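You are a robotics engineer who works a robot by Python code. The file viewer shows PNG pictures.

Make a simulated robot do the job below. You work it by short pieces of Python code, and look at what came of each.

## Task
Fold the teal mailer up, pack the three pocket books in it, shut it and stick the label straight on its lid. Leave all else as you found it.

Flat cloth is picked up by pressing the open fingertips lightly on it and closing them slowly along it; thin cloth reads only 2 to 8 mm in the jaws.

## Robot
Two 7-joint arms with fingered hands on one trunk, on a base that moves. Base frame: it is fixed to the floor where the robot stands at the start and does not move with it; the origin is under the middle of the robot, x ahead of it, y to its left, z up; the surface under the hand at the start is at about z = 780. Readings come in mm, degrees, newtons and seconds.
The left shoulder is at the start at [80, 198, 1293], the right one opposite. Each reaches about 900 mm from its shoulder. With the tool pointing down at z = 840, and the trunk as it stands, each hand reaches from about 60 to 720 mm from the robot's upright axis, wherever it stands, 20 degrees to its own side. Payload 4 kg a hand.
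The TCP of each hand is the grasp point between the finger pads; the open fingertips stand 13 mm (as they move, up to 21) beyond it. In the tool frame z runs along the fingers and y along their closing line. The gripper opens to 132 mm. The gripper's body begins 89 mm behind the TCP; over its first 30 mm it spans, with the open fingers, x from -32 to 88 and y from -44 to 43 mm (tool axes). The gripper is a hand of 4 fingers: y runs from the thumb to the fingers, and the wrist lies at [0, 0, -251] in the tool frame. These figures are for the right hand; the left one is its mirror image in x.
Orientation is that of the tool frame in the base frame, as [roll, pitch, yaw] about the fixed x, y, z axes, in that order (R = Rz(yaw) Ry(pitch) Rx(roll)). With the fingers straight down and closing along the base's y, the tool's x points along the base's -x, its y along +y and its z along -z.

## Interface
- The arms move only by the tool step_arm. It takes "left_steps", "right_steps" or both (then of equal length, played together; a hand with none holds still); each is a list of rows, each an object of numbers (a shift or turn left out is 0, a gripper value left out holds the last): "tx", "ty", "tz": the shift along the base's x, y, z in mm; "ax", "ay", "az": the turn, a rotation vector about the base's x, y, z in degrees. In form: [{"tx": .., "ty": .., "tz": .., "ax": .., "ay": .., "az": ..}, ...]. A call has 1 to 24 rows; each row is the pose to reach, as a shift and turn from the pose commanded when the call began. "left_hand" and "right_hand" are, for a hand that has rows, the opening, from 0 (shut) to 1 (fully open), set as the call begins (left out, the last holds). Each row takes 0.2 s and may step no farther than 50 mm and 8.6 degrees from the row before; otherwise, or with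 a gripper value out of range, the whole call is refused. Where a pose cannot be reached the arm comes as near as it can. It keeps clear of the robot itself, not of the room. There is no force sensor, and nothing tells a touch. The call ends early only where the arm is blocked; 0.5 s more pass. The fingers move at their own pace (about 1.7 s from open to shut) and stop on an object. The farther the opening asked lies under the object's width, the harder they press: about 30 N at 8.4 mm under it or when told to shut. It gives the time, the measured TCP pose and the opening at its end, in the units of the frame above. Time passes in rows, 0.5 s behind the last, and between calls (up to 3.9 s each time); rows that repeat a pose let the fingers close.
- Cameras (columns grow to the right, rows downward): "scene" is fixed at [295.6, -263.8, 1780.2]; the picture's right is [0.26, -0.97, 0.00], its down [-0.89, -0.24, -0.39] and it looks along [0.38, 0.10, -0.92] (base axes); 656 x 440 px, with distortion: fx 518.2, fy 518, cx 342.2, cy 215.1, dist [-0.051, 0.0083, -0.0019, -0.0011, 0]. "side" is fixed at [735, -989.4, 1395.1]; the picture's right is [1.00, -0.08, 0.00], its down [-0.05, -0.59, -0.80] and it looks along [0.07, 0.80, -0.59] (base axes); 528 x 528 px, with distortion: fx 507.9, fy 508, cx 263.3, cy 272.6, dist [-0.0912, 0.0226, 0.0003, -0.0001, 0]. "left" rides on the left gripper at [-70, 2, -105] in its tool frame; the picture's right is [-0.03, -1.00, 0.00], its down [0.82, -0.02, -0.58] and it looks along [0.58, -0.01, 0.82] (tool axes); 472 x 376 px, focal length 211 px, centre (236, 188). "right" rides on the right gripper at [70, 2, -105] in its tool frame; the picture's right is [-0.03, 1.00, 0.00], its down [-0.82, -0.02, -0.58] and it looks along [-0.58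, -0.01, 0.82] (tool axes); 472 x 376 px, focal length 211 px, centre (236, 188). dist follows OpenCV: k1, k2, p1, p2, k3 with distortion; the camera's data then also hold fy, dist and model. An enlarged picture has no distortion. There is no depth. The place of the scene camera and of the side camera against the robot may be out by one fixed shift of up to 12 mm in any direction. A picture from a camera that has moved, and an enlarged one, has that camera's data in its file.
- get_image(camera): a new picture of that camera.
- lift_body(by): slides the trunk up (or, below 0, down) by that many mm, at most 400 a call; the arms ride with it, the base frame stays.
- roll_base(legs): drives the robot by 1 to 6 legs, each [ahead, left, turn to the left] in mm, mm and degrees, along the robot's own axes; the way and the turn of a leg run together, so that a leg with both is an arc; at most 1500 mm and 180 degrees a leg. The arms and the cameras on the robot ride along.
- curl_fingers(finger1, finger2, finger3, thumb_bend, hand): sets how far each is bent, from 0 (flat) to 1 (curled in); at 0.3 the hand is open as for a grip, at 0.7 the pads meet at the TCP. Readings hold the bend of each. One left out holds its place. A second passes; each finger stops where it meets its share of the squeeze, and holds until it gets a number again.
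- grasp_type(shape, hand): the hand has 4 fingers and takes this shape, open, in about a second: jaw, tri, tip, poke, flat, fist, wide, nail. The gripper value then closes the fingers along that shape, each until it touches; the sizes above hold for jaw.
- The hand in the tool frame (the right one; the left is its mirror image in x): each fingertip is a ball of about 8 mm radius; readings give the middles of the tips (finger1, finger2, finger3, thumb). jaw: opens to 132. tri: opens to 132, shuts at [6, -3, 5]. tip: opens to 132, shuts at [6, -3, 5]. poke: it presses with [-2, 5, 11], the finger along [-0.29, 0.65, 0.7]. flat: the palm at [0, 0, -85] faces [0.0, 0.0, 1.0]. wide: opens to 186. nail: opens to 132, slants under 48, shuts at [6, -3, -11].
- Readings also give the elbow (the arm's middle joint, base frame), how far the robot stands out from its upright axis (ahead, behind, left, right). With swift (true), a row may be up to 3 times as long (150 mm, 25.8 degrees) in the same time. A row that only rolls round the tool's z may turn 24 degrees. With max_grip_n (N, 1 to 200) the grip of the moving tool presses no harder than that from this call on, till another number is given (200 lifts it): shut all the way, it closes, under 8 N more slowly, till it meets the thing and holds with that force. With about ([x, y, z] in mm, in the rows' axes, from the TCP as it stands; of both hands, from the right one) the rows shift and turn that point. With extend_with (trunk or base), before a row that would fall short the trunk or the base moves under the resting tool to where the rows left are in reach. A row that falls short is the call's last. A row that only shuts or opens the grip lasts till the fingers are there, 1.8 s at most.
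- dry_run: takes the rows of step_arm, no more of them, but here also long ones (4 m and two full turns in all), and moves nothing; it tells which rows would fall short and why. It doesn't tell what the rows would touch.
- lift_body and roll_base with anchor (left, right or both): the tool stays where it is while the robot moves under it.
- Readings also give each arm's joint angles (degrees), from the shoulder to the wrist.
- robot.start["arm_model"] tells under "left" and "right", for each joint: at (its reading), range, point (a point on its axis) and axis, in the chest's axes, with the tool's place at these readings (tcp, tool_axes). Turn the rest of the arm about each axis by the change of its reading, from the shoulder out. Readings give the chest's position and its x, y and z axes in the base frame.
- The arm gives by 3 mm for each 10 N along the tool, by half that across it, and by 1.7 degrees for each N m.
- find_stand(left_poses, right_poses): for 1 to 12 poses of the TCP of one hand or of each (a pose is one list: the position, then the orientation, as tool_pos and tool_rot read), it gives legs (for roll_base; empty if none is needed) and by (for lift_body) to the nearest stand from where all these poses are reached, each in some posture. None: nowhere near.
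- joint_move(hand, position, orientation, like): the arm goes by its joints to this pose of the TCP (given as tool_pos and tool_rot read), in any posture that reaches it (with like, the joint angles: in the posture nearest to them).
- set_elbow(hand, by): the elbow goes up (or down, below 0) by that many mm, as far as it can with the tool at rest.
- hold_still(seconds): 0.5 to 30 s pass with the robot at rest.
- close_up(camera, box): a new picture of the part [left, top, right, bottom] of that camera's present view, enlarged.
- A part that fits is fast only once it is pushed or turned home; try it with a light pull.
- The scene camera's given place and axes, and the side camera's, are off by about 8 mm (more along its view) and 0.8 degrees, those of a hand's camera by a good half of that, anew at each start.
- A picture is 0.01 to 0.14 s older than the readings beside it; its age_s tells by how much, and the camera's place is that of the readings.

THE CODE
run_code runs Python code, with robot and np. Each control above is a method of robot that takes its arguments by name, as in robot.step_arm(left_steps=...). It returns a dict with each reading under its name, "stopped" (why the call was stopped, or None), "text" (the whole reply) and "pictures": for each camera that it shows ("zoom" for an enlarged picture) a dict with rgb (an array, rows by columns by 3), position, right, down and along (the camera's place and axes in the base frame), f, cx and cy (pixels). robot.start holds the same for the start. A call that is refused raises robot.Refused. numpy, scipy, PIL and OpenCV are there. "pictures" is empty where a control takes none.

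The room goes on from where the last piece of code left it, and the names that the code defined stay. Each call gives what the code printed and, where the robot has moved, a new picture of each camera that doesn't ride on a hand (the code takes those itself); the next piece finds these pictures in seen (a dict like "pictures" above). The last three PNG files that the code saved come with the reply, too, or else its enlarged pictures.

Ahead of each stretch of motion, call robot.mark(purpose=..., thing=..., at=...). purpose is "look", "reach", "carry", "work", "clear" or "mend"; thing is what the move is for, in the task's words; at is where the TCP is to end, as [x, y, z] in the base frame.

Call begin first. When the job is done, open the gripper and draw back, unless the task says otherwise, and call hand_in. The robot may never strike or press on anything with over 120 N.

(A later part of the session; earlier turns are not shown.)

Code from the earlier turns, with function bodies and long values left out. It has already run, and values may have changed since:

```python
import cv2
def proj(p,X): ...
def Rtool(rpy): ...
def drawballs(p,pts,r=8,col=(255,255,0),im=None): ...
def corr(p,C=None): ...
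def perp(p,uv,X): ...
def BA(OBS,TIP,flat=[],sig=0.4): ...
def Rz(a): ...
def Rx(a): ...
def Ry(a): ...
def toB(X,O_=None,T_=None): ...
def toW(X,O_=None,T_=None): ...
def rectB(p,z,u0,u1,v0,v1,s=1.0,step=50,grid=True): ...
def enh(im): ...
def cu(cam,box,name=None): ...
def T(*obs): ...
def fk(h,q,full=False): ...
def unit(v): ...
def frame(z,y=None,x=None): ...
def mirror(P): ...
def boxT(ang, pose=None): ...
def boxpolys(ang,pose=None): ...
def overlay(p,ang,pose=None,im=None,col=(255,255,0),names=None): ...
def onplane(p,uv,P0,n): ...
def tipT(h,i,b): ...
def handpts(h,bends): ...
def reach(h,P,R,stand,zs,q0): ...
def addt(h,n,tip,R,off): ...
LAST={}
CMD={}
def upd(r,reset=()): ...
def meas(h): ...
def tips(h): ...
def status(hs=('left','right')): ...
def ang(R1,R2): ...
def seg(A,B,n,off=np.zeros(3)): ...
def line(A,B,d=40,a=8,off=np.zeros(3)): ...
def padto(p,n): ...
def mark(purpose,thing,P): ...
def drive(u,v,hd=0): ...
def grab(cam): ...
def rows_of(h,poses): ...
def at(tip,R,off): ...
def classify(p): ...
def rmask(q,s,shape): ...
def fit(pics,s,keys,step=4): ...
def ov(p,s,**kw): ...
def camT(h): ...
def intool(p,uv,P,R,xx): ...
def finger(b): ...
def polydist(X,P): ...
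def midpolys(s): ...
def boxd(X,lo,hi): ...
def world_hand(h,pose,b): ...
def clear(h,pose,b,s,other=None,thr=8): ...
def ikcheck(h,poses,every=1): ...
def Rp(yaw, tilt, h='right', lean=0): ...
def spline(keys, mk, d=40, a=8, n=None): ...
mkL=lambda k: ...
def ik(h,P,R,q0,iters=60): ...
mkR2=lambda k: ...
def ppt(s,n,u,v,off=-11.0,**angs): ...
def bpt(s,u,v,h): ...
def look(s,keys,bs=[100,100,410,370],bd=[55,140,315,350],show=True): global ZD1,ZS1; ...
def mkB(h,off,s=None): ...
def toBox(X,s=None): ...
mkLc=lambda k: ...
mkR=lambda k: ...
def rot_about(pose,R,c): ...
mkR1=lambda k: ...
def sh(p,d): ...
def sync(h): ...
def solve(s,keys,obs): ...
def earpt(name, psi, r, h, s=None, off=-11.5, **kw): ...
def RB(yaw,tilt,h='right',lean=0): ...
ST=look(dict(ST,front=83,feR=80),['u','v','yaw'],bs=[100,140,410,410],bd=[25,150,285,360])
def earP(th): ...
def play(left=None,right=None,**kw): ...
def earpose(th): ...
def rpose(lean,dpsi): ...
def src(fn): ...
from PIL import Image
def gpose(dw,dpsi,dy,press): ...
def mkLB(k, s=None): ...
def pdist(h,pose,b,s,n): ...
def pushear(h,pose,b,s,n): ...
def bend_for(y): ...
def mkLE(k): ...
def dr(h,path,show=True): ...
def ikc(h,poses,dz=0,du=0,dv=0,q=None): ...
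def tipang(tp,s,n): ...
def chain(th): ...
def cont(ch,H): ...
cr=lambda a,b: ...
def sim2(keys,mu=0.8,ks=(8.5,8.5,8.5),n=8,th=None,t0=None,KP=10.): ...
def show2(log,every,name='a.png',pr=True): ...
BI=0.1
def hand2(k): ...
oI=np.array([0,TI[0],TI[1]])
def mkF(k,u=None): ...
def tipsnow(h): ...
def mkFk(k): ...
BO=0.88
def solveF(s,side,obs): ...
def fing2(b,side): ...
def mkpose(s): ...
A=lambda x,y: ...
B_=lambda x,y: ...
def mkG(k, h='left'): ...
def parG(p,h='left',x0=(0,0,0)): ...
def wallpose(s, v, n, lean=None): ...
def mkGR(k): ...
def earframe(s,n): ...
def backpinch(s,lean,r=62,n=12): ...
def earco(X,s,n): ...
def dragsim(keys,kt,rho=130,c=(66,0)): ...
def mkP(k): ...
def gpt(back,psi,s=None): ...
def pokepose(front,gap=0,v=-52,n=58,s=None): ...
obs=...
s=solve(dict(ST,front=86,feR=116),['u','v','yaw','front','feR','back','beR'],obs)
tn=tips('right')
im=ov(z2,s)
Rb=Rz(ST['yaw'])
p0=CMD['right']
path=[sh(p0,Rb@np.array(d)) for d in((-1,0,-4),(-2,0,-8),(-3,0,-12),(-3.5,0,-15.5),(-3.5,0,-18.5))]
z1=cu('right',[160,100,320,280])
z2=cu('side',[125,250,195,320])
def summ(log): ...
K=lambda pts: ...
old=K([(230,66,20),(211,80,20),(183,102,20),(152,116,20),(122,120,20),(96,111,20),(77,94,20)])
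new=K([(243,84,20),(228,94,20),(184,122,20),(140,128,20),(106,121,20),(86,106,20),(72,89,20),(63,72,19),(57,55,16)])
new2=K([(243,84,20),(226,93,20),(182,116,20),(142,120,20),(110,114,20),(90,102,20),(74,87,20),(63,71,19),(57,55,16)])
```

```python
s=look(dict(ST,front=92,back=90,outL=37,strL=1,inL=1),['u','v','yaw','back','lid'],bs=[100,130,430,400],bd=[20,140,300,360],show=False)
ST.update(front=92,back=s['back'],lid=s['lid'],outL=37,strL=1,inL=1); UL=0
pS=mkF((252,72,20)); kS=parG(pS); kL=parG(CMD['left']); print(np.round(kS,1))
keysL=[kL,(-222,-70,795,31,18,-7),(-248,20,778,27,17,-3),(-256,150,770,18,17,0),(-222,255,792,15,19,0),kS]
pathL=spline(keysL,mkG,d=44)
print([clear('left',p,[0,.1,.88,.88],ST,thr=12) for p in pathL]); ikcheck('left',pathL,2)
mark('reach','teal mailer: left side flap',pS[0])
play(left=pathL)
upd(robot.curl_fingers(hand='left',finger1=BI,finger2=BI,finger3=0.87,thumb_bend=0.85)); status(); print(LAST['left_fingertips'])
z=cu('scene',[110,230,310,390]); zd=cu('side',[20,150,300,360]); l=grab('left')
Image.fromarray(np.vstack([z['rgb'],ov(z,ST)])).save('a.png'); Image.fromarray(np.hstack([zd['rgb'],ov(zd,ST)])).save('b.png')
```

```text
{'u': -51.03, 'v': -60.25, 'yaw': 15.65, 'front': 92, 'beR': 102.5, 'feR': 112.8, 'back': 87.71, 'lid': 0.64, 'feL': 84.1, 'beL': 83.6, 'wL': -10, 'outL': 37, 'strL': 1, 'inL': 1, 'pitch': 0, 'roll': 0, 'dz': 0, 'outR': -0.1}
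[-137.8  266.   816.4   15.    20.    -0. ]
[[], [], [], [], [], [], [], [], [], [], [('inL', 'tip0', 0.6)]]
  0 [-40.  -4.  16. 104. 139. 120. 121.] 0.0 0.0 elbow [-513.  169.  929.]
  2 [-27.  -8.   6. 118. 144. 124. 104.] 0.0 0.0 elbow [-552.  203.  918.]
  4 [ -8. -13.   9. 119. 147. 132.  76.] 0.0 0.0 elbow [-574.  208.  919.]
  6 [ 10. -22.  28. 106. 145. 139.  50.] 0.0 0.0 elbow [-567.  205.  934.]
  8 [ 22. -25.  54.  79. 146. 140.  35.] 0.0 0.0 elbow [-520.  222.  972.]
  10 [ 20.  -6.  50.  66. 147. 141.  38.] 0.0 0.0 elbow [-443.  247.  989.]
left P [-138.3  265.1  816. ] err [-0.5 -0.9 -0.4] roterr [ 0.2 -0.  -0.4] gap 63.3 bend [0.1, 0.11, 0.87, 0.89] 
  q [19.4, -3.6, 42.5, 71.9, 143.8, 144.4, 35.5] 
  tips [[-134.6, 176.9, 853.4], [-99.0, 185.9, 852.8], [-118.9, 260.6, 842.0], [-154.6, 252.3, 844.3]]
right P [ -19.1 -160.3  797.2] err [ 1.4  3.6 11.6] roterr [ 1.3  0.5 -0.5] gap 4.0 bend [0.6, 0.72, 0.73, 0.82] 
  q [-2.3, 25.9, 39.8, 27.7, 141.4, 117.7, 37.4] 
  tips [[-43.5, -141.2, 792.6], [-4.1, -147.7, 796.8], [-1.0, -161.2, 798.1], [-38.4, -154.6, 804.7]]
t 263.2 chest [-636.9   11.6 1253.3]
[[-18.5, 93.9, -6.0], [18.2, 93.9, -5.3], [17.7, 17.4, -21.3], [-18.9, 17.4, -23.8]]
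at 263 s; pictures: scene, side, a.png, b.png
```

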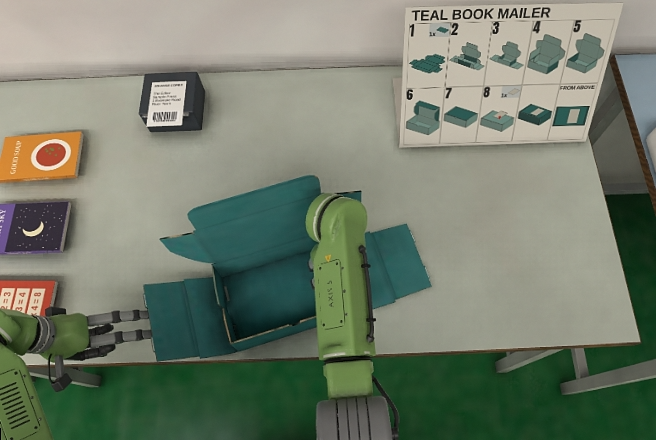

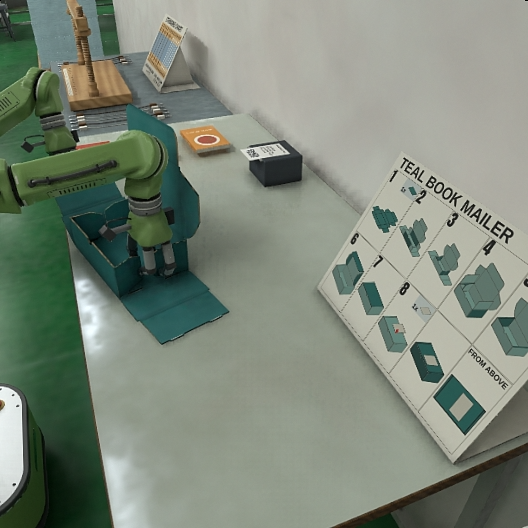

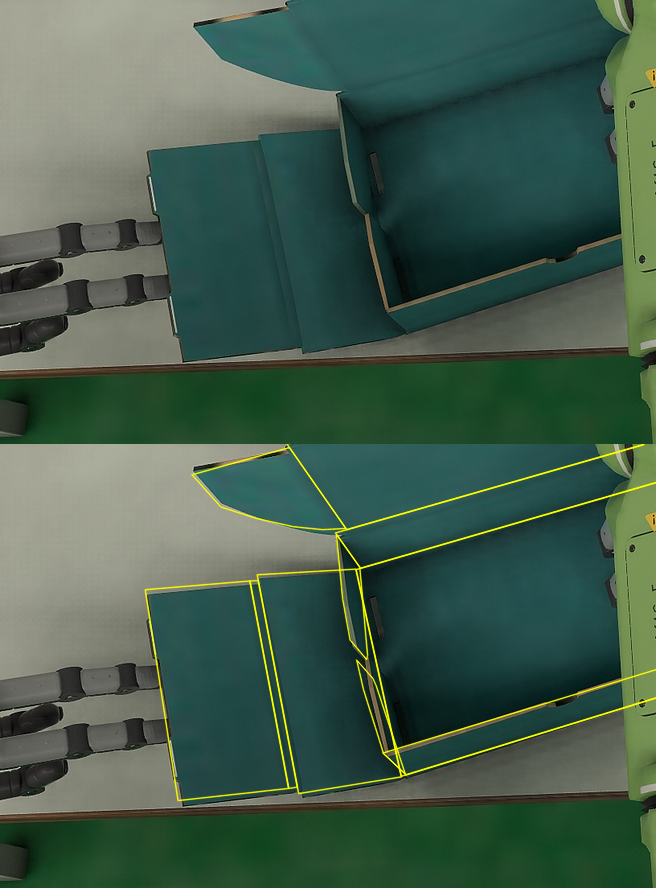

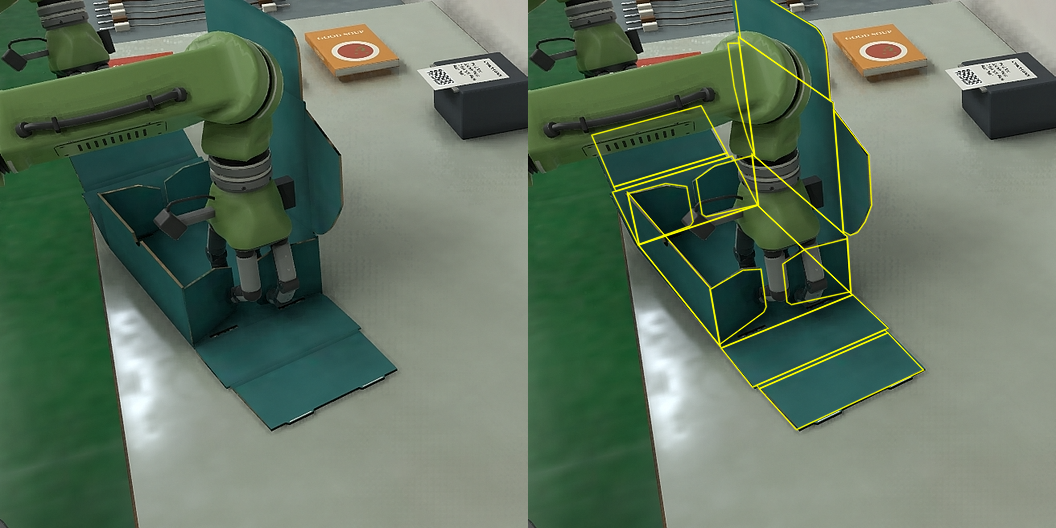

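```python
s=solve(ST,['u','v','yaw','outL','front','feL','beL'],[(z,(148,151),'inL',71.2,276.7,0),(z,(184,361),'inL',-71.2,276.7,0),(z,(259,135),'outL',78.4,197.4,0),(z,(303,352),'outL',-78.4,197.4,0),(z,(408,333),'base',-78,120,-2),(z,(362,127),'base',78,120,0),(z,(388,309),'front',-152,118.6,-1.5),(z,(366,214),'feL',-134.3,190.5,-1.5),(z,(356,203),'beL',134.3,190.5,-1.5),(z,(374,152),'base',57,115.2,0),(zd,(397,370),'inR',71.2,-276.7,0),(zd,(272,429),'inR',-71.2,-276.7,0),(zd,(99,194),'front',-152,118.6,-1.5),(zd,(192,343),'base',-78,-120,0)])
ST.update(s); print(toBox(tips('left')).round(0))
kk=[(0,)+tuple(toBox(CMD['left'][0]+CMD['left'][1]@oI)[1:])+(20,)]+[(0,)+k[:3] for k in new]
pathRoll=spline(kk,mkFk,d=16); tl=[toBox(p[0]+p[1]@oI).round(0).tolist() for p in pathRoll]; print(tl)
i1=min(range(len(tl)),key=lambda i:abs(tl[i][1]-108))+1; print(i1)
ikcheck('left',pathRoll,3)
mark('work','teal mailer: raise the left side wall and roll it over the ears',pathRoll[-1][0])
play(left=pathRoll[:i1]); status(); print(toBox(tips('left')).round(0))
t=dict(ST,outL=89,strL=18,inL=18,feL=90,beL=90)
z=cu('scene',[110,230,310,390]); zd=cu('side',[20,150,300,360]); l=grab('left')
Image.fromarray(np.vstack([z['rgb'],ov(z,t)])).save('a.png'); Image.fromarray(np.hstack([zd['rgb'],ov(zd,t)])).save('b.png'); Image.fromarray(np.hstack([l['rgb'],ov(l,t)])).resize((1416,564)).save('c.png')
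```

```text
{'u': -51.5, 'v': -62.3, 'yaw': 15.7, 'outL': 37.3, 'front': 94.6, 'feL': 88.5, 'beL': 85.8} res [-0.1 -0.4 -0.2  0.5  0.3 -0.4  0.9  1.2  1.2  1.3 -1.6  0.7 -0.7 -0.1  0.3  0.7 -0.9 -4.4 -1.   0.1  0.2 -0.6 -0.9  1.  -0.2 -1.1  1.3  4.9]
[[-15. 253.  70.]
 [ 21. 252.  70.]
 [ 22. 329.  59.]
 [-14. 331.  61.]]
[[0.0, 243.0, 84.0], [0.0, 231.0, 92.0], [-0.0, 218.0, 101.0], [-0.0, 205.0, 111.0], [-0.0, 192.0, 119.0], [-0.0, 177.0, 124.0], [-0.0, 162.0, 126.0], [-0.0, 146.0, 128.0], [-0.0, 130.0, 127.0], [-0.0, 115.0, 124.0], [-0.0, 100.0, 118.0], [-0.0, 88.0, 108.0], [-0.0, 78.0, 97.0], [0.0, 69.0, 84.0], [0.0, 62.0, 70.0], [0.0, 57.0, 55.0]]
10
  0 [ 18. -10.  56.  64. 147. 141.  40.] 0.0 0.0 elbow [-449.  244.  995.]
  3 [ 13. -12.  64.  60. 147. 141.  46.] 0.0 0.0 elbow [-443.  235. 1012.]
  6 [  7. -11.  64.  60. 146. 141.  52.] 0.0 0.0 elbow [-433.  224. 1017.]
  9 [  1.  -5.  55.  66. 146. 140.  59.] 0.0 0.0 elbow [-420.  210. 1005.]
  12 [ -4.   8.  27.  81. 146. 140.  64.] 0.0 0.0 elbow [-407.  198.  972.]
  15 [ -8.  20.   5.  89. 145. 135.  69.] 0.0 0.0 elbow [-400.  186.  957.]
left P [-105.   130.9  868.5] err [0.8 0.2 0.2] roterr [ 0.2 -0.2 -0. ] gap 63.1 bend [0.11, 0.11, 0.87, 0.89] 
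  q [0.7, 0.1, 43.7, 74.8, 142.3, 145.9, 55.3] 
  tips [[-99.6, 42.8, 906.0], [-64.1, 52.2, 905.2], [-85.6, 126.9, 894.5], [-121.0, 117.8, 896.7]]
right P [ -19.1 -160.3  797.2] err [ 1.4  3.6 11.6] roterr [ 1.3  0.5 -0.5] gap 4.0 bend [0.6, 0.72, 0.73, 0.82] 
  q [-2.3, 26.2, 38.4, 29.0, 141.3, 117.9, 37.2] 
  tips [[-43.5, -141.2, 792.6], [-4.1, -147.7, 796.8], [-1.0, -161.2, 798.1], [-38.4, -154.6, 804.7]]
t 265.7 chest [-636.2   10.5 1254.9]
[[-18. 114. 123.]
 [ 19. 114. 122.]
 [ 18. 191. 112.]
 [-18. 192. 114.]]
at 266 s; pictures: scene, side, a.png, b.png, c.png
```

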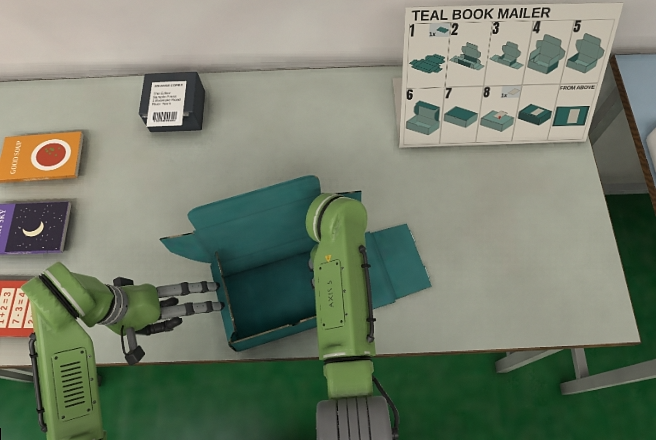

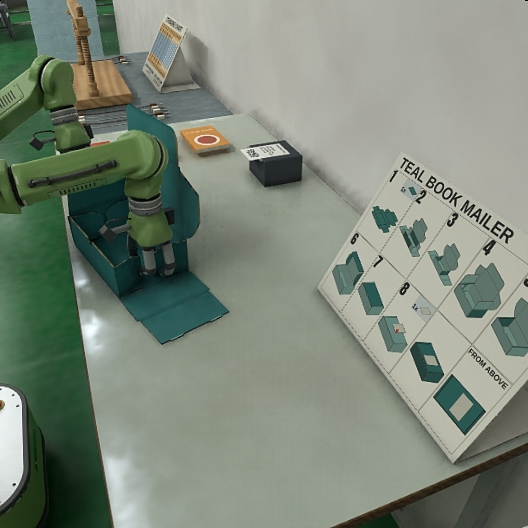

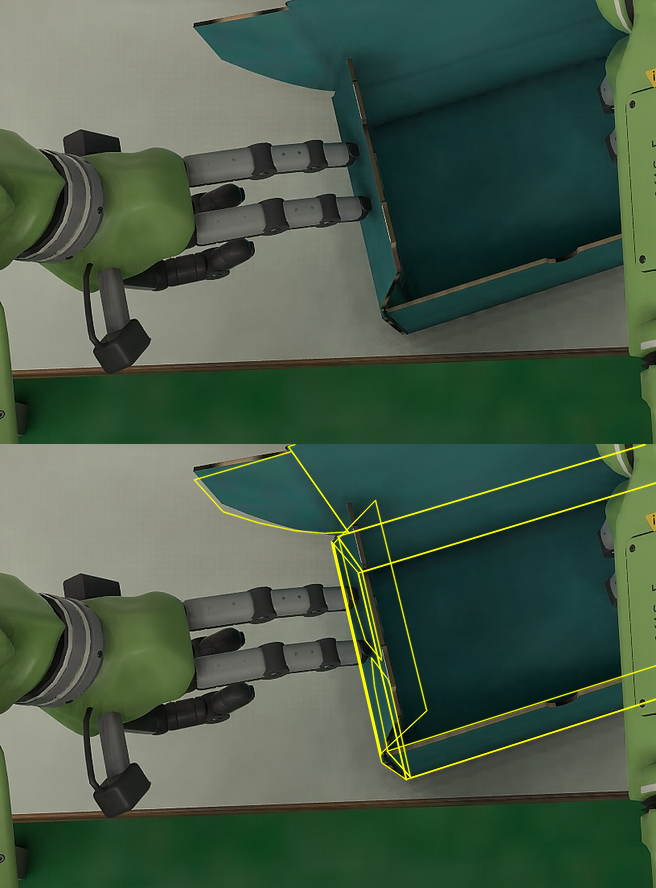

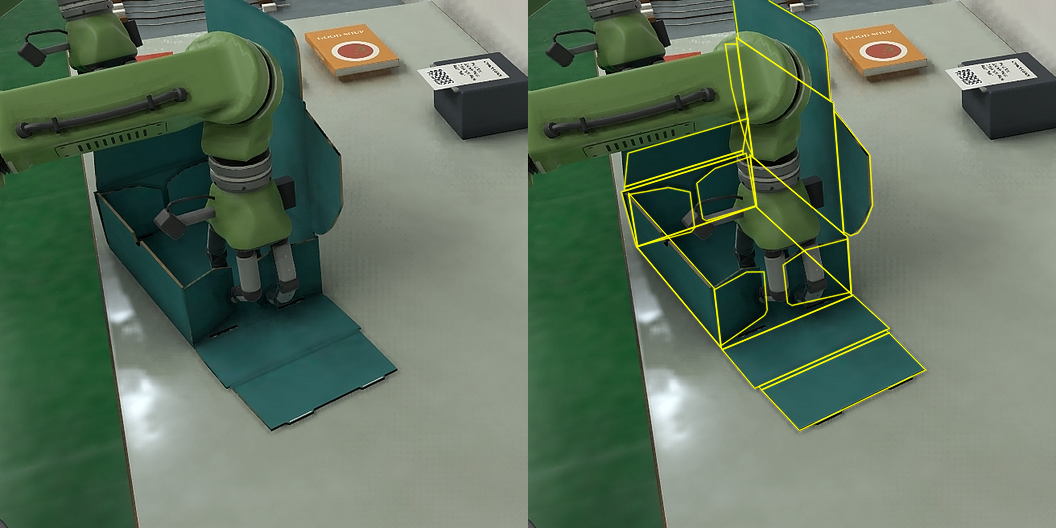

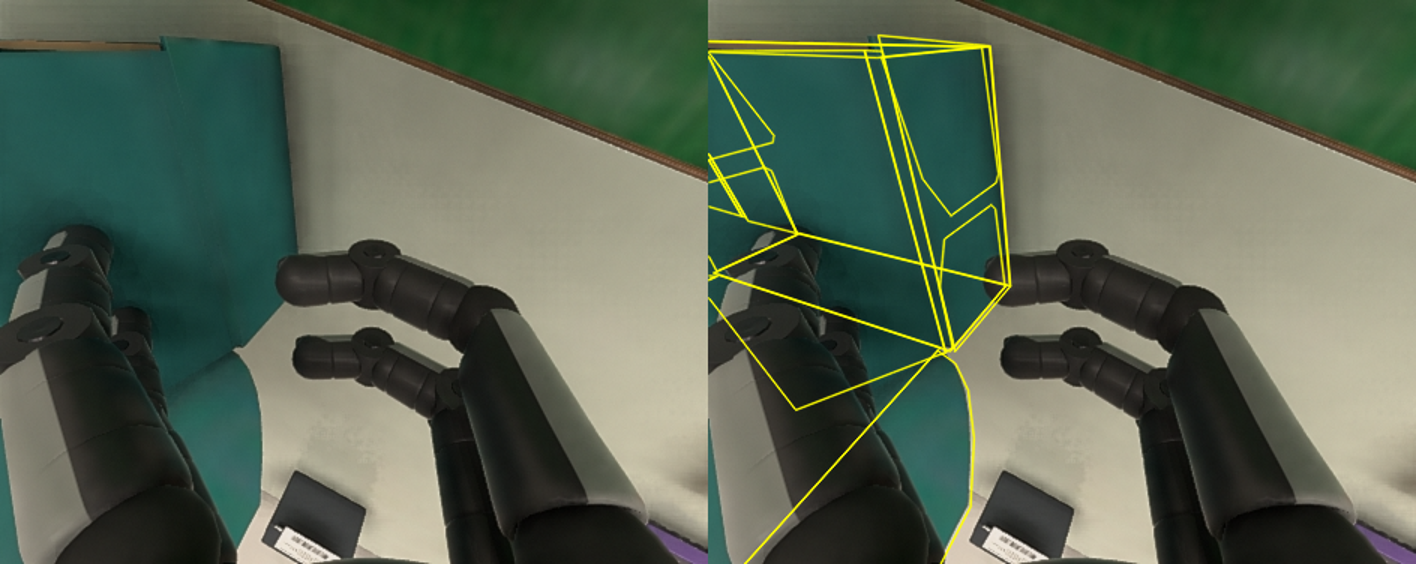

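```python
kk=[(0,115,124,20),(0,100,118,20),(0,86,106,20),(0,74,92,20)]
play(left=spline(kk,mkFk,d=11)); status(); print(toBox(tips('left')).round(0),LAST['left_fingertips'])
t=dict(ST,outL=90,strL=44,inL=44,feL=90,beL=90)
z=cu('scene',[110,230,310,390]); zd=cu('side',[20,150,300,360]); l=grab('left')
Image.fromarray(np.vstack([z['rgb'],ov(z,t)])).save('a.png'); Image.fromarray(np.hstack([zd['rgb'],ov(zd,t)])).save('b.png'); Image.fromarray(np.hstack([l['rgb'],ov(l,t)])).resize((1416,564)).save('c.png')
```

```text
left P [-94.   90.3 836.3] err [ 0.7 -0.9 -0.1] roterr [-0.3 -0.2 -0.2] gap 64.3 bend [0.09, 0.1, 0.87, 0.89] 
  q [-4.3, 4.4, 34.9, 74.8, 149.7, 134.5, 66.5] 
  tips [[-88.3, 2.0, 875.1], [-53.6, 10.5, 874.5], [-74.6, 86.4, 862.3], [-110.1, 77.5, 864.6]]
right P [ -19.2 -160.4  797.2] err [ 1.3  3.5 11.6] roterr [ 1.5  0.3 -0.6] gap 4.0 bend [0.6, 0.72, 0.73, 0.82] 
  q [-2.3, 26.2, 38.4, 29.0, 141.3, 117.9, 37.2] 
  tips [[-43.5, -141.3, 792.6], [-4.1, -147.8, 796.9], [-1.0, -161.3, 798.2], [-38.5, -154.7, 804.7]]
t 267.2 chest [-636.3   10.2 1254.9]
[[-18.  72.  92.]
 [ 18.  71.  92.]
 [ 18. 149.  79.]
 [-19. 150.  82.]] [[-18.0, 94.7, -6.4], [17.7, 95.5, -5.4], [17.7, 17.4, -21.3], [-18.9, 17.4, -23.8]]
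at 267 s; pictures: scene, side, a.png, b.png, c.png
```

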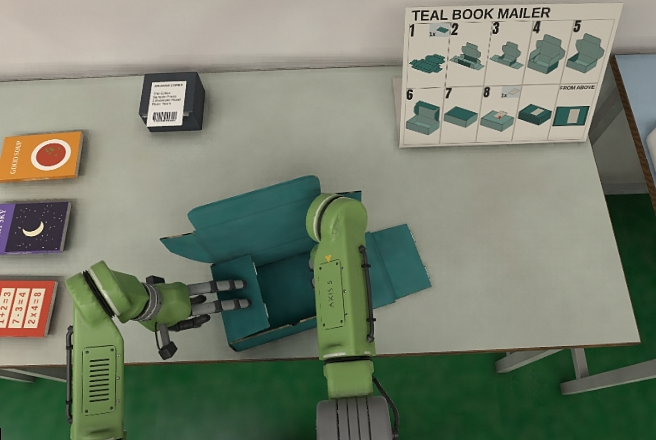

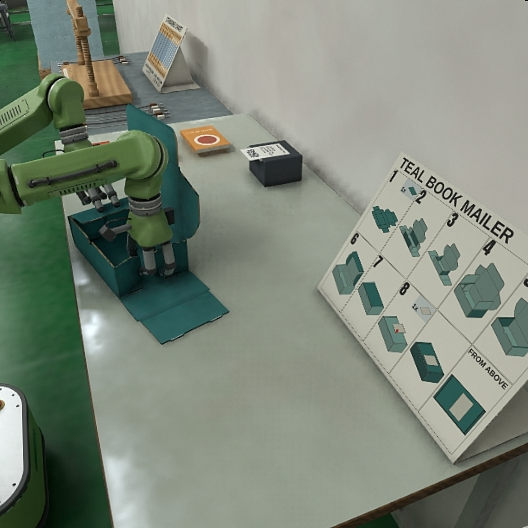

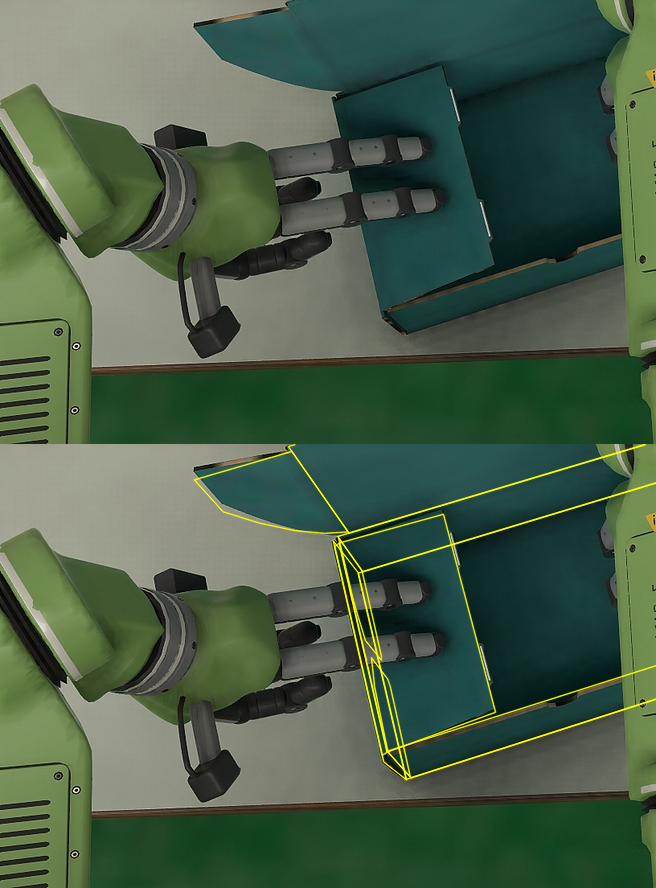

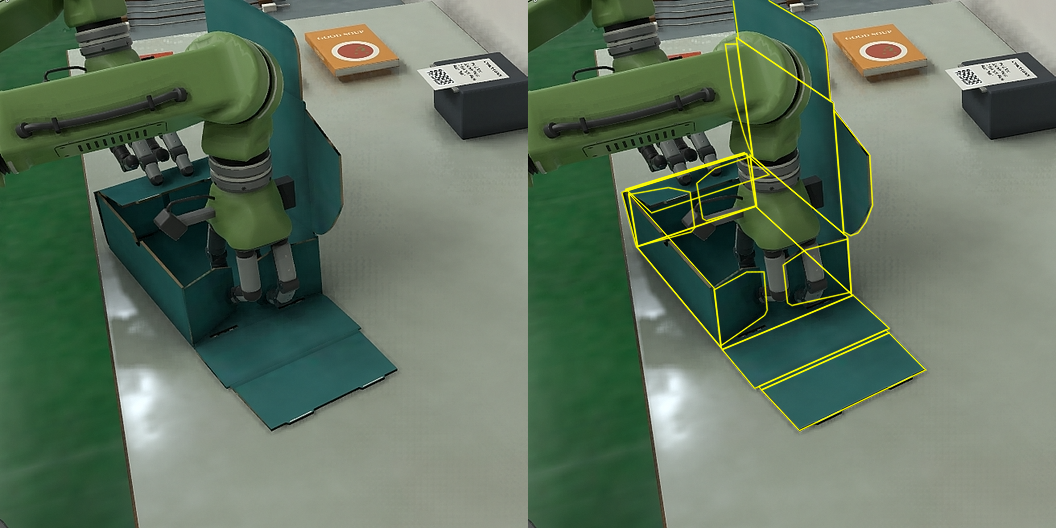

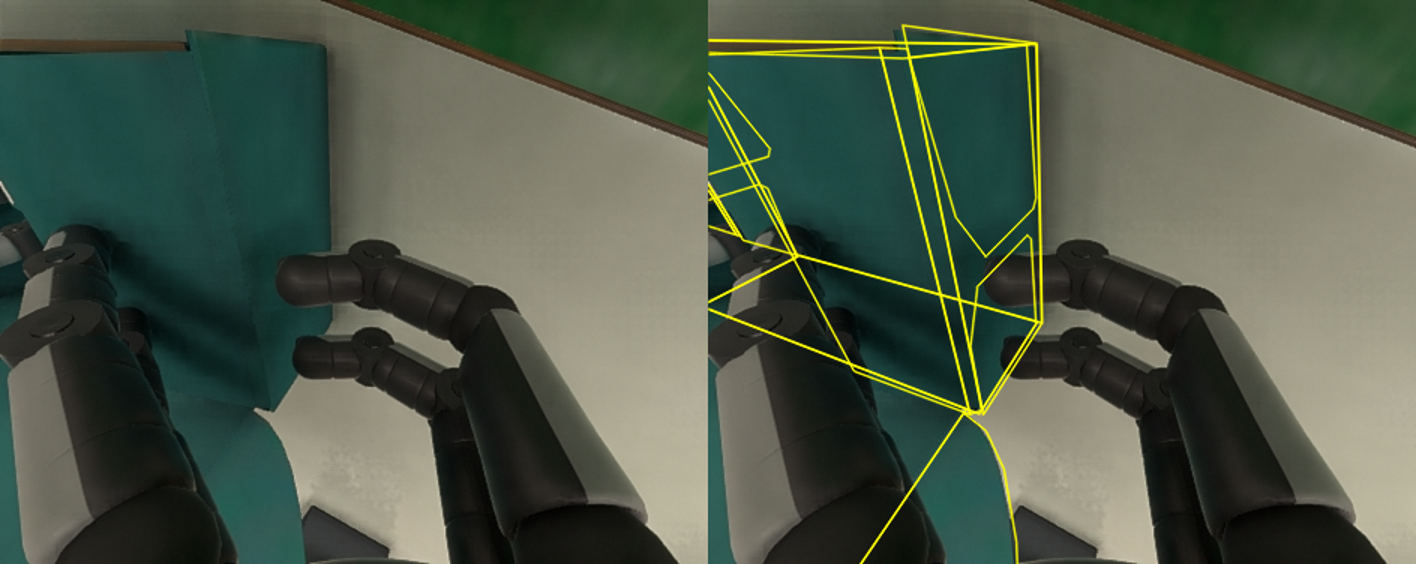

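```python
kk=[(0,74,92,20),(0,65,76,19),(0,56.5,58,16)]
path=spline(kk,mkFk,d=11)
mark('work','teal mailer: press the left inner wall into its slots',path[-1][0])
play(left=path); status(); print(toBox(tips('left')).round(0))
z=cu('scene',[150,250,290,370]); zd=cu('side',[50,150,170,270]); l=grab('left')
Image.fromarray(z['rgb']).save('a.png'); Image.fromarray(np.clip(zd['rgb']*1.5,0,255).astype(np.uint8)).save('b.png'); Image.fromarray(l['rgb']).resize((944,752)).save('c.png')
```

```text
left P [-90.5  76.2 808.6] err [ 0.1 -0.5  0.2] roterr [-0.1 -0.2 -0.2] gap 64.9 bend [0.08, 0.09, 0.87, 0.89] 
  q [-8.1, 7.1, 31.2, 71.8, 148.5, 129.4, 71.2] 
  tips [[-83.5, -15.7, 842.3], [-49.9, -5.8, 840.8], [-70.7, 70.6, 834.0], [-106.1, 61.5, 836.2]]
right P [ -19.2 -160.7  797.2] err [ 1.3  3.1 11.6] roterr [ 1.5  0.3 -0.6] gap 4.2 bend [0.6, 0.72, 0.73, 0.82] 
  q [-2.3, 26.2, 38.4, 29.0, 141.3, 117.9, 37.2] 
  tips [[-43.5, -141.6, 792.6], [-4.1, -148.1, 796.9], [-1.0, -161.7, 798.2], [-38.3, -155.8, 805.4]]
t 268.5 chest [-636.4   10.9 1256. ]
[[-18.  54.  59.]
 [ 17.  54.  58.]
 [ 18. 133.  51.]
 [-19. 134.  53.]]
at 269 s; pictures: scene, side, a.png, b.png, c.png
```

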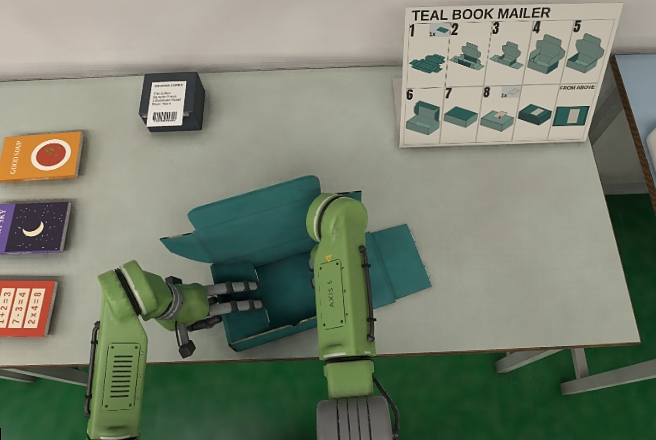

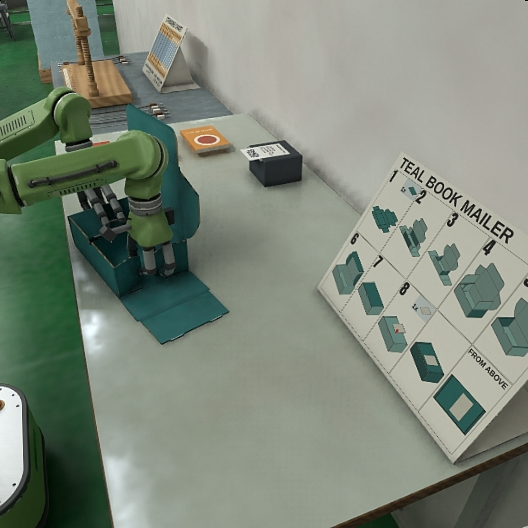

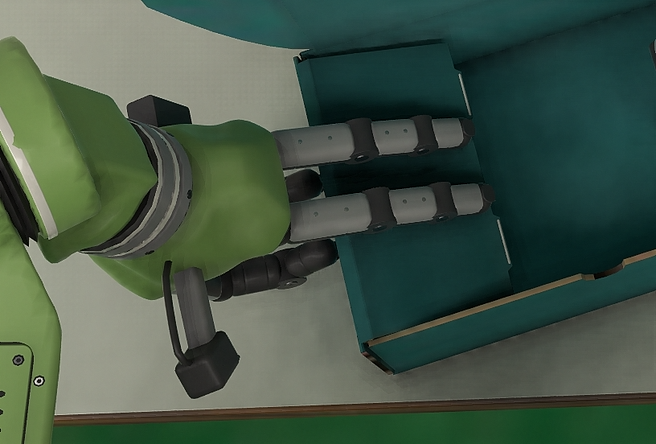

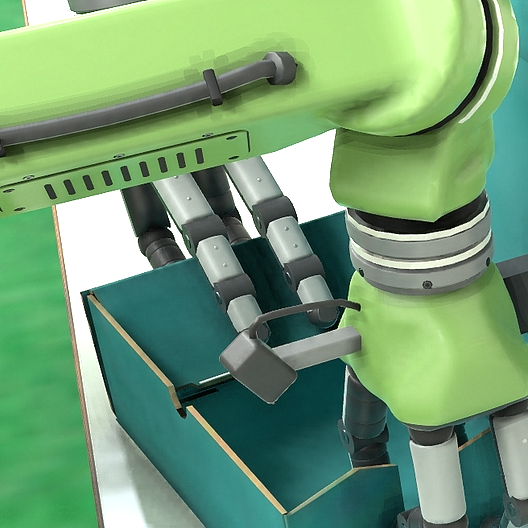

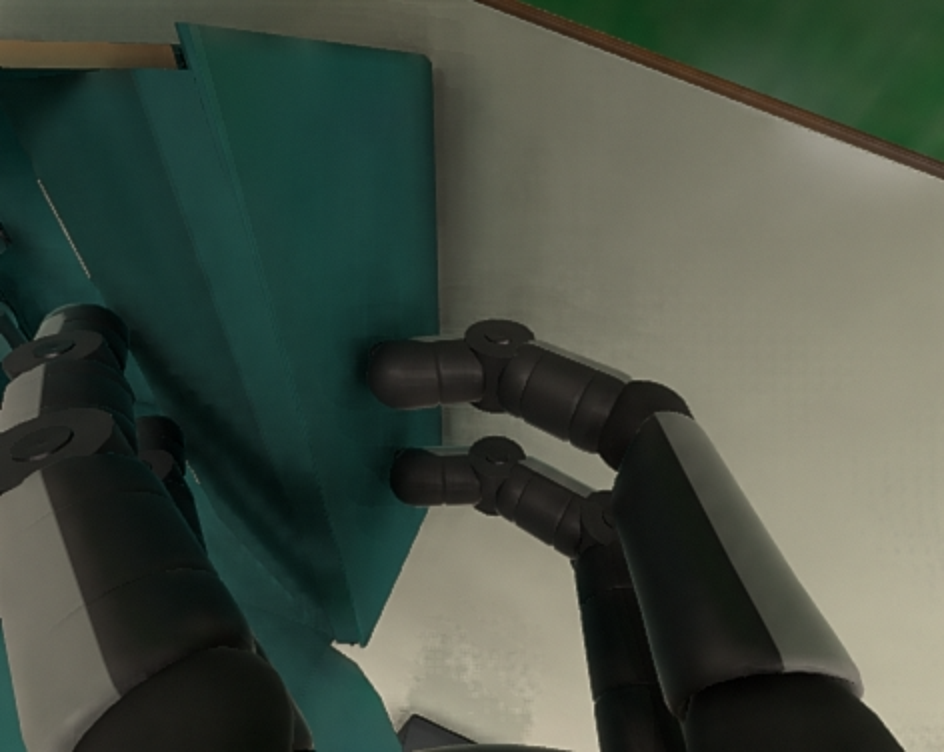

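```python
r=upd(robot.curl_fingers(hand='left',finger1=0.68,finger2=0.68)); print(r['text'][:400]); status(); print(LAST['left_fingertips'])
r=upd(robot.hold_still(seconds=1.5)); print(r['text'][:400]); status(); print(LAST['left_fingertips']); print(toBox(tips('left')).round(0))
z=cu('scene',[150,250,290,370]); zd=cu('side',[50,150,170,270]); l=grab('left')
Image.fromarray(np.clip(z['rgb']*1.5,0,255).astype(np.uint8)).save('a.png'); Image.fromarray(np.clip(zd['rgb']*1.5,0,255).astype(np.uint8)).save('b.png'); Image.fromarray(np.clip(l['rgb']*1.5,0,255).astype(np.uint8)).resize((944,752)).save('c.png')
```

```text
time_s: 269.8
left_tool_pos: [440.6, 37.3, 808.1]
left_tool_rot: [164.4, -0.2, 32.8]
left_finger_gap: 57.1
left_shape: fingers
left_bend: [0.19, 0.19, 0.87, 0.89]
left_fingertips: [[-17.7, 86.9, -0.1], [17.8, 85.7, -0.1], [17.7, 17.4, -21.3], [-18.9, 17.4, -23.8]]
left_joint angles: [-8.4, 7.1, 31.3, 71.7, 148.1, 129.4, 71.4]
left_elbow: [107.3, 47.2, 980.2]
right_tool_pos: [578.7, -167.4, 797.2]

left P [-90.4  75.7 808.1] err [ 0.2 -1.1 -0.3] roterr [ 0.4 -0.1 -0.1] gap 57.1 bend [0.19, 0.19, 0.87, 0.89] 
  q [-8.4, 7.1, 31.3, 71.7, 148.1, 129.4, 71.4] 
  tips [[-85.0, -9.7, 831.5], [-51.1, 0.9, 831.3], [-70.4, 69.8, 833.4], [-105.9, 60.6, 835.6]]
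right P [ -19.1 -160.7  797.2] err [ 1.4  3.1 11.6] roterr [ 1.5  0.3 -0.5] gap 4.3 bend [0.6, 0.72, 0.73, 0.82] 
  q [-2.3, 26.1, 38.4, 29.0, 141.3, 118.0, 37.2] 
  tips [[-43.5, -141.6, 792.6], [-4.0, -148.1, 796.9], [-0.9, -161.6, 798.2], [-38.4, -153.7, 805.5]]
t 269.8 chest [-636.2   10.6 1256. ]
[[-17.7, 86.9, -0.1], [17.8, 85.7, -0.1], [17.7, 17.4, -21.3], [-18.9, 17.4, -23.8]]
time_s: 271.3
left_tool_pos: [440.5, 37.5, 808.1]
left_tool_rot: [164.4, -0.2, 32.8]
left_finger_gap: 56.8
left_shape: fingers
left_bend: [0.19, 0.19, 0.87, 0.89]
left_fingertips: [[-17.7, 86.9, -0.1], [17.8, 85.7, -0.1], [17.7, 17.4, -21.3], [-18.9, 17.4, -23.8]]
left_joint angles: [-8.4, 7.1, 31.3, 71.7, 148.1, 129.4, 71.4]
left_elbow: [107.3, 47.2, 980.2]
right_tool_pos: [578.7, -167.4, 797.2]

left P [-90.4  75.9 808.1] err [ 0.2 -0.9 -0.3] roterr [ 0.4 -0.1 -0.1] gap 56.8 bend [0.19, 0.19, 0.87, 0.89] 
  q [-8.4, 7.1, 31.3, 71.7, 148.1, 129.4, 71.4] 
  tips [[-85.1, -9.5, 831.5], [-51.2, 1.2, 831.3], [-70.5, 70.0, 833.4], [-105.9, 60.8, 835.6]]
right P [ -19.1 -160.7  797.2] err [ 1.4  3.1 11.6] roterr [ 1.3  0.4 -0.6] gap 4.3 bend [0.6, 0.72, 0.73, 0.82] 
  q [-2.3, 26.1, 38.4, 29.0, 141.3, 118.0, 37.2] 
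  tips [[-43.4, -141.6, 792.5], [-4.0, -148.2, 796.9], [-0.9, -161.7, 798.2], [-38.4, -153.6, 805.5]]
t 271.3 chest [-636.3   10.6 1256. ]
[[-17.7, 86.9, -0.1], [17.8, 85.7, -0.1], [17.7, 17.4, -21.3], [-18.9, 17.4, -23.8]]
[[-18.  60.  49.]
 [ 17.  61.  48.]
 [ 18. 132.  50.]
 [-19. 133.  53.]]
at 271 s; pictures: scene, side, a.png, b.png, c.png
```

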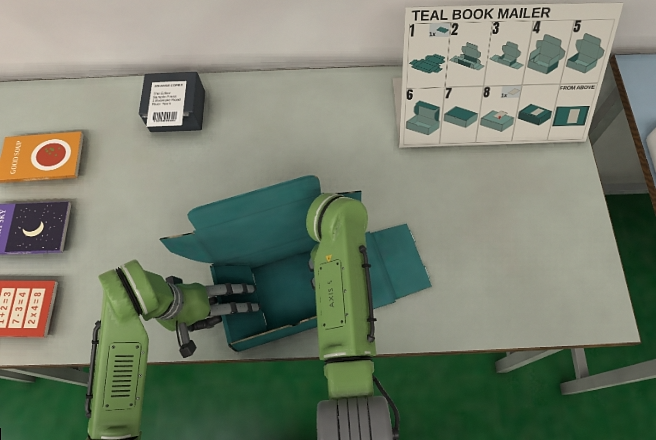

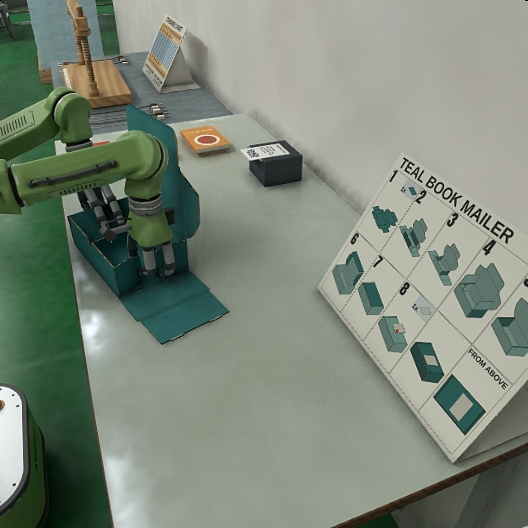

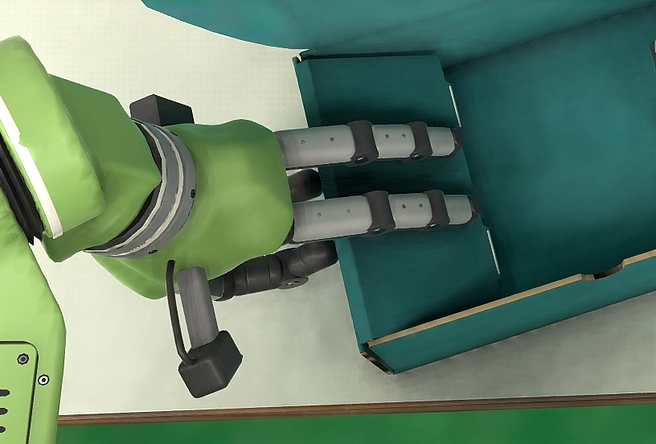

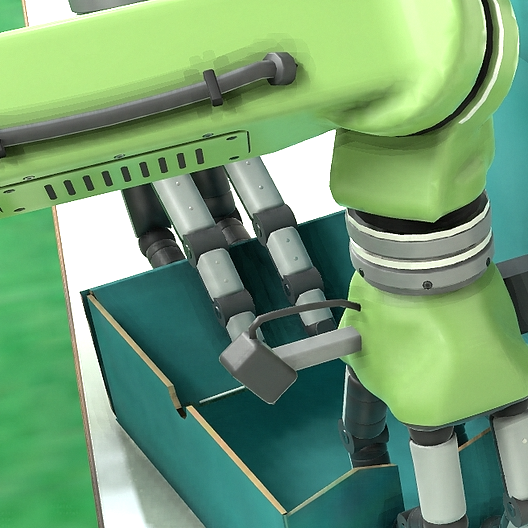

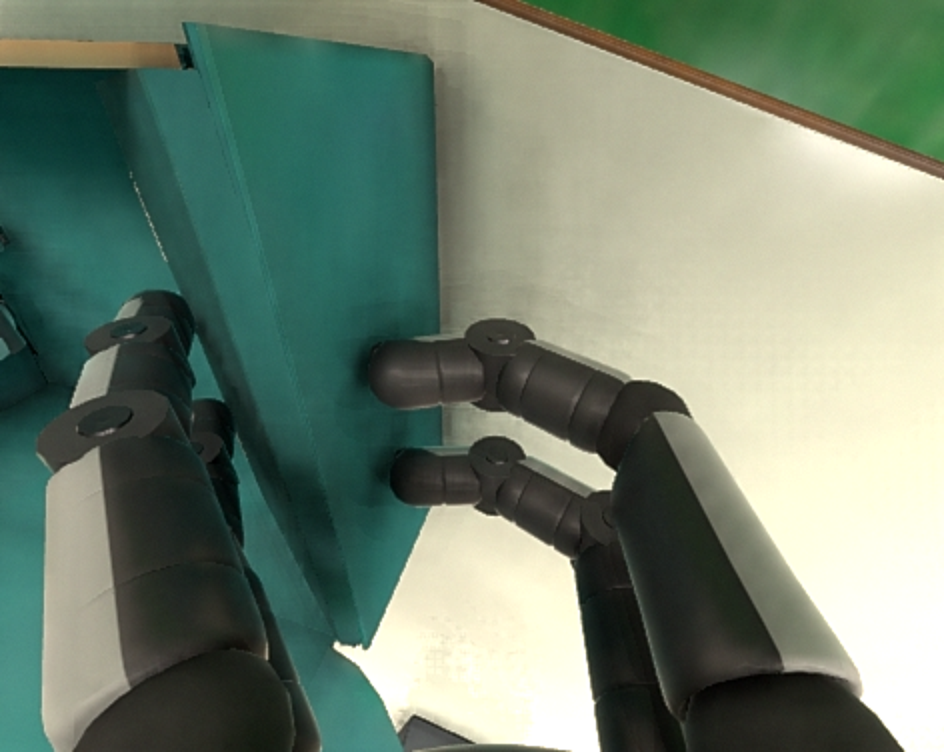

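```python
r=upd(robot.curl_fingers(hand='left',finger1=0.7,finger2=0.7,finger3=0.93,thumb_bend=0.93)); print(r['text'].split('time_s')[0]); print(LAST['left_bend'],LAST['left_fingertips'])
r=upd(robot.hold_still(seconds=1.0)); print(r['text'].split('time_s')[0]); status(); print(LAST['left_fingertips']); print(toBox(tips('left')).round(0))
z=cu('scene',[150,250,290,370]); zd=cu('side',[50,150,170,270]); l=grab('left')
Image.fromarray(np.clip(z['rgb']*1.5,0,255).astype(np.uint8)).save('a.png'); Image.fromarray(np.clip(zd['rgb']*1.5,0,255).astype(np.uint8)).save('b.png'); Image.fromarray(np.clip(l['rgb']*1.5,0,255).astype(np.uint8)).resize((944,752)).save('c.png')
```

```text
[0.27, 0.26, 0.93, 0.98] [[-18.6, 77.9, 1.8], [18.7, 78.1, 2.5], [17.9, 20.7, -31.3], [-19.8, 21.7, -36.9]]

left P [-90.8  76.6 809.2] err [-0.2 -0.1  0.8] roterr [ 0.2 -0.1 -0.1] gap 49.7 bend [0.32, 0.32, 0.93, 0.96] 
  q [-8.3, 7.0, 31.3, 71.8, 148.1, 129.3, 71.4] 
  tips [[-89.0, 4.2, 823.3], [-55.1, 14.2, 822.9], [-70.6, 70.4, 845.0], [-104.2, 60.8, 850.5]]
right P [ -19.2 -160.7  797.2] err [ 1.3  3.1 11.6] roterr [ 1.3  0.4 -0.6] gap 4.3 bend [0.6, 0.72, 0.73, 0.82] 
  q [-2.3, 26.1, 38.4, 29.0, 141.3, 117.9, 37.2] 
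  tips [[-43.5, -141.6, 792.5], [-4.1, -148.1, 796.9], [-1.0, -161.6, 798.2], [-38.5, -153.6, 805.5]]
t 273.9 chest [-636.3   10.8 1256. ]
[[-17.7, 71.4, 5.5], [17.7, 70.8, 5.9], [17.9, 20.7, -31.3], [-17.0, 22.5, -36.6]]
[[-18.  74.  40.]
 [ 17.  75.  40.]
 [ 18. 133.  62.]
 [-17. 133.  67.]]
at 274 s; pictures: scene, side, a.png, b.png, c.png
```

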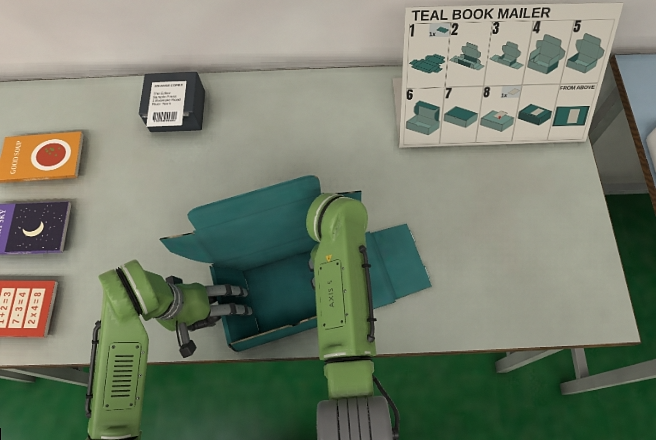

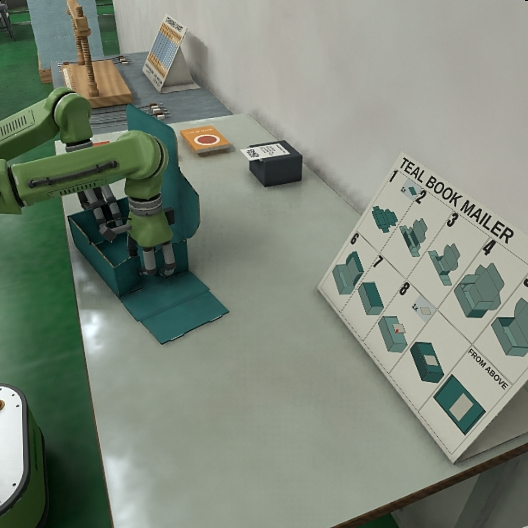

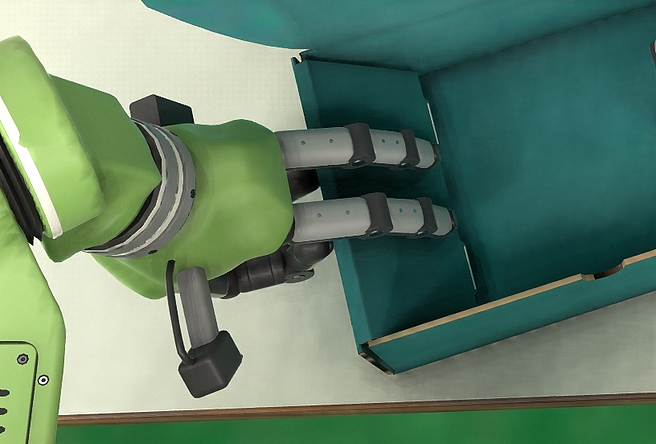

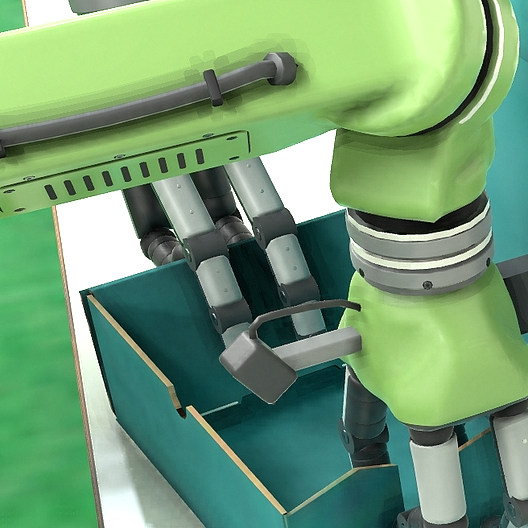

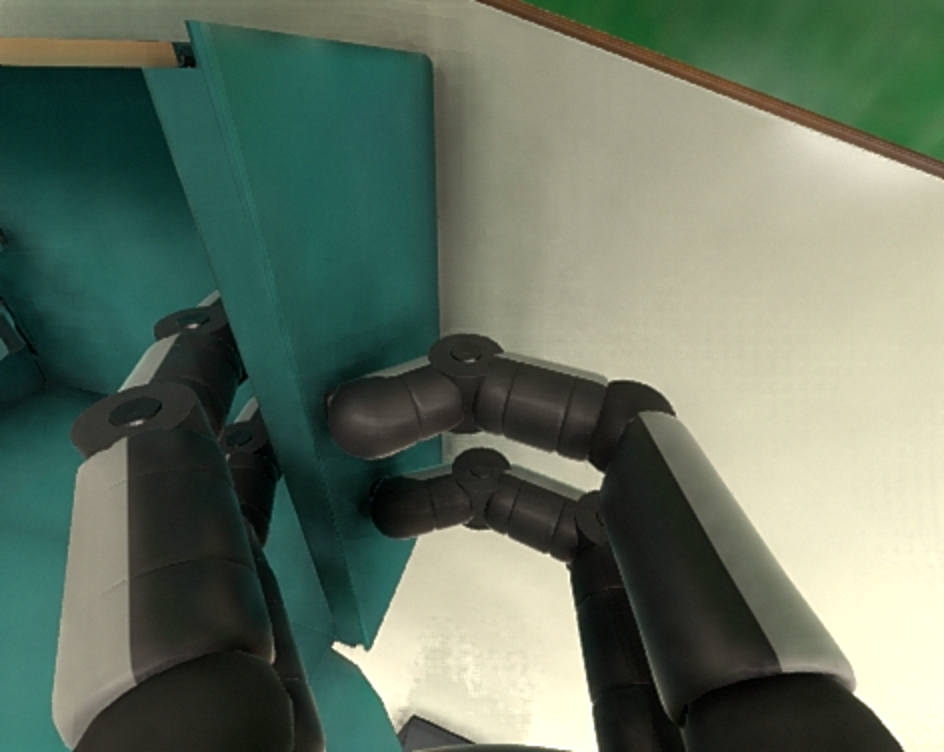

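```python
print(toBox(tipsnow('left')).round(0))
r=upd(robot.hold_still(seconds=2.0)); print(r['text'].split('time_s')[0]); status(); print(LAST['left_fingertips']); print(toBox(tips('left')).round(0))
```

```text
[[-18.  78.  37.]
 [ 18.  79.  37.]
 [ 18. 134.  61.]
 [-19. 134.  68.]]

left P [-90.6  76.5 809.1] err [-0.  -0.3  0.7] roterr [ 0.2 -0.1 -0.1] gap 46.9 bend [0.35, 0.35, 0.93, 0.93] 
  q [-8.3, 7.1, 31.3, 71.8, 148.1, 129.3, 71.4] 
  tips [[-90.8, 9.3, 819.7], [-55.6, 19.2, 820.4], [-70.4, 70.3, 844.9], [-105.8, 61.0, 850.3]]
right P [ -19.1 -160.7  797.2] err [ 1.4  3.1 11.6] roterr [ 1.3  0.4 -0.6] gap 4.3 bend [0.6, 0.72, 0.73, 0.82] 
  q [-2.3, 26.1, 38.4, 29.0, 141.3, 118.0, 37.2] 
  tips [[-43.4, -141.6, 792.5], [-4.0, -148.2, 796.9], [-0.9, -161.7, 798.2], [-38.4, -153.6, 805.5]]
t 276.5 chest [-636.3   10.8 1256. ]
[[-18.2, 65.1, 7.3], [18.4, 65.2, 6.8], [17.9, 20.7, -31.3], [-18.6, 21.7, -36.7]]
[[-18.  80.  37.]
 [ 18.  80.  37.]
 [ 18. 133.  62.]
 [-19. 133.  67.]]
at 276 s; pictures: scene, side
```

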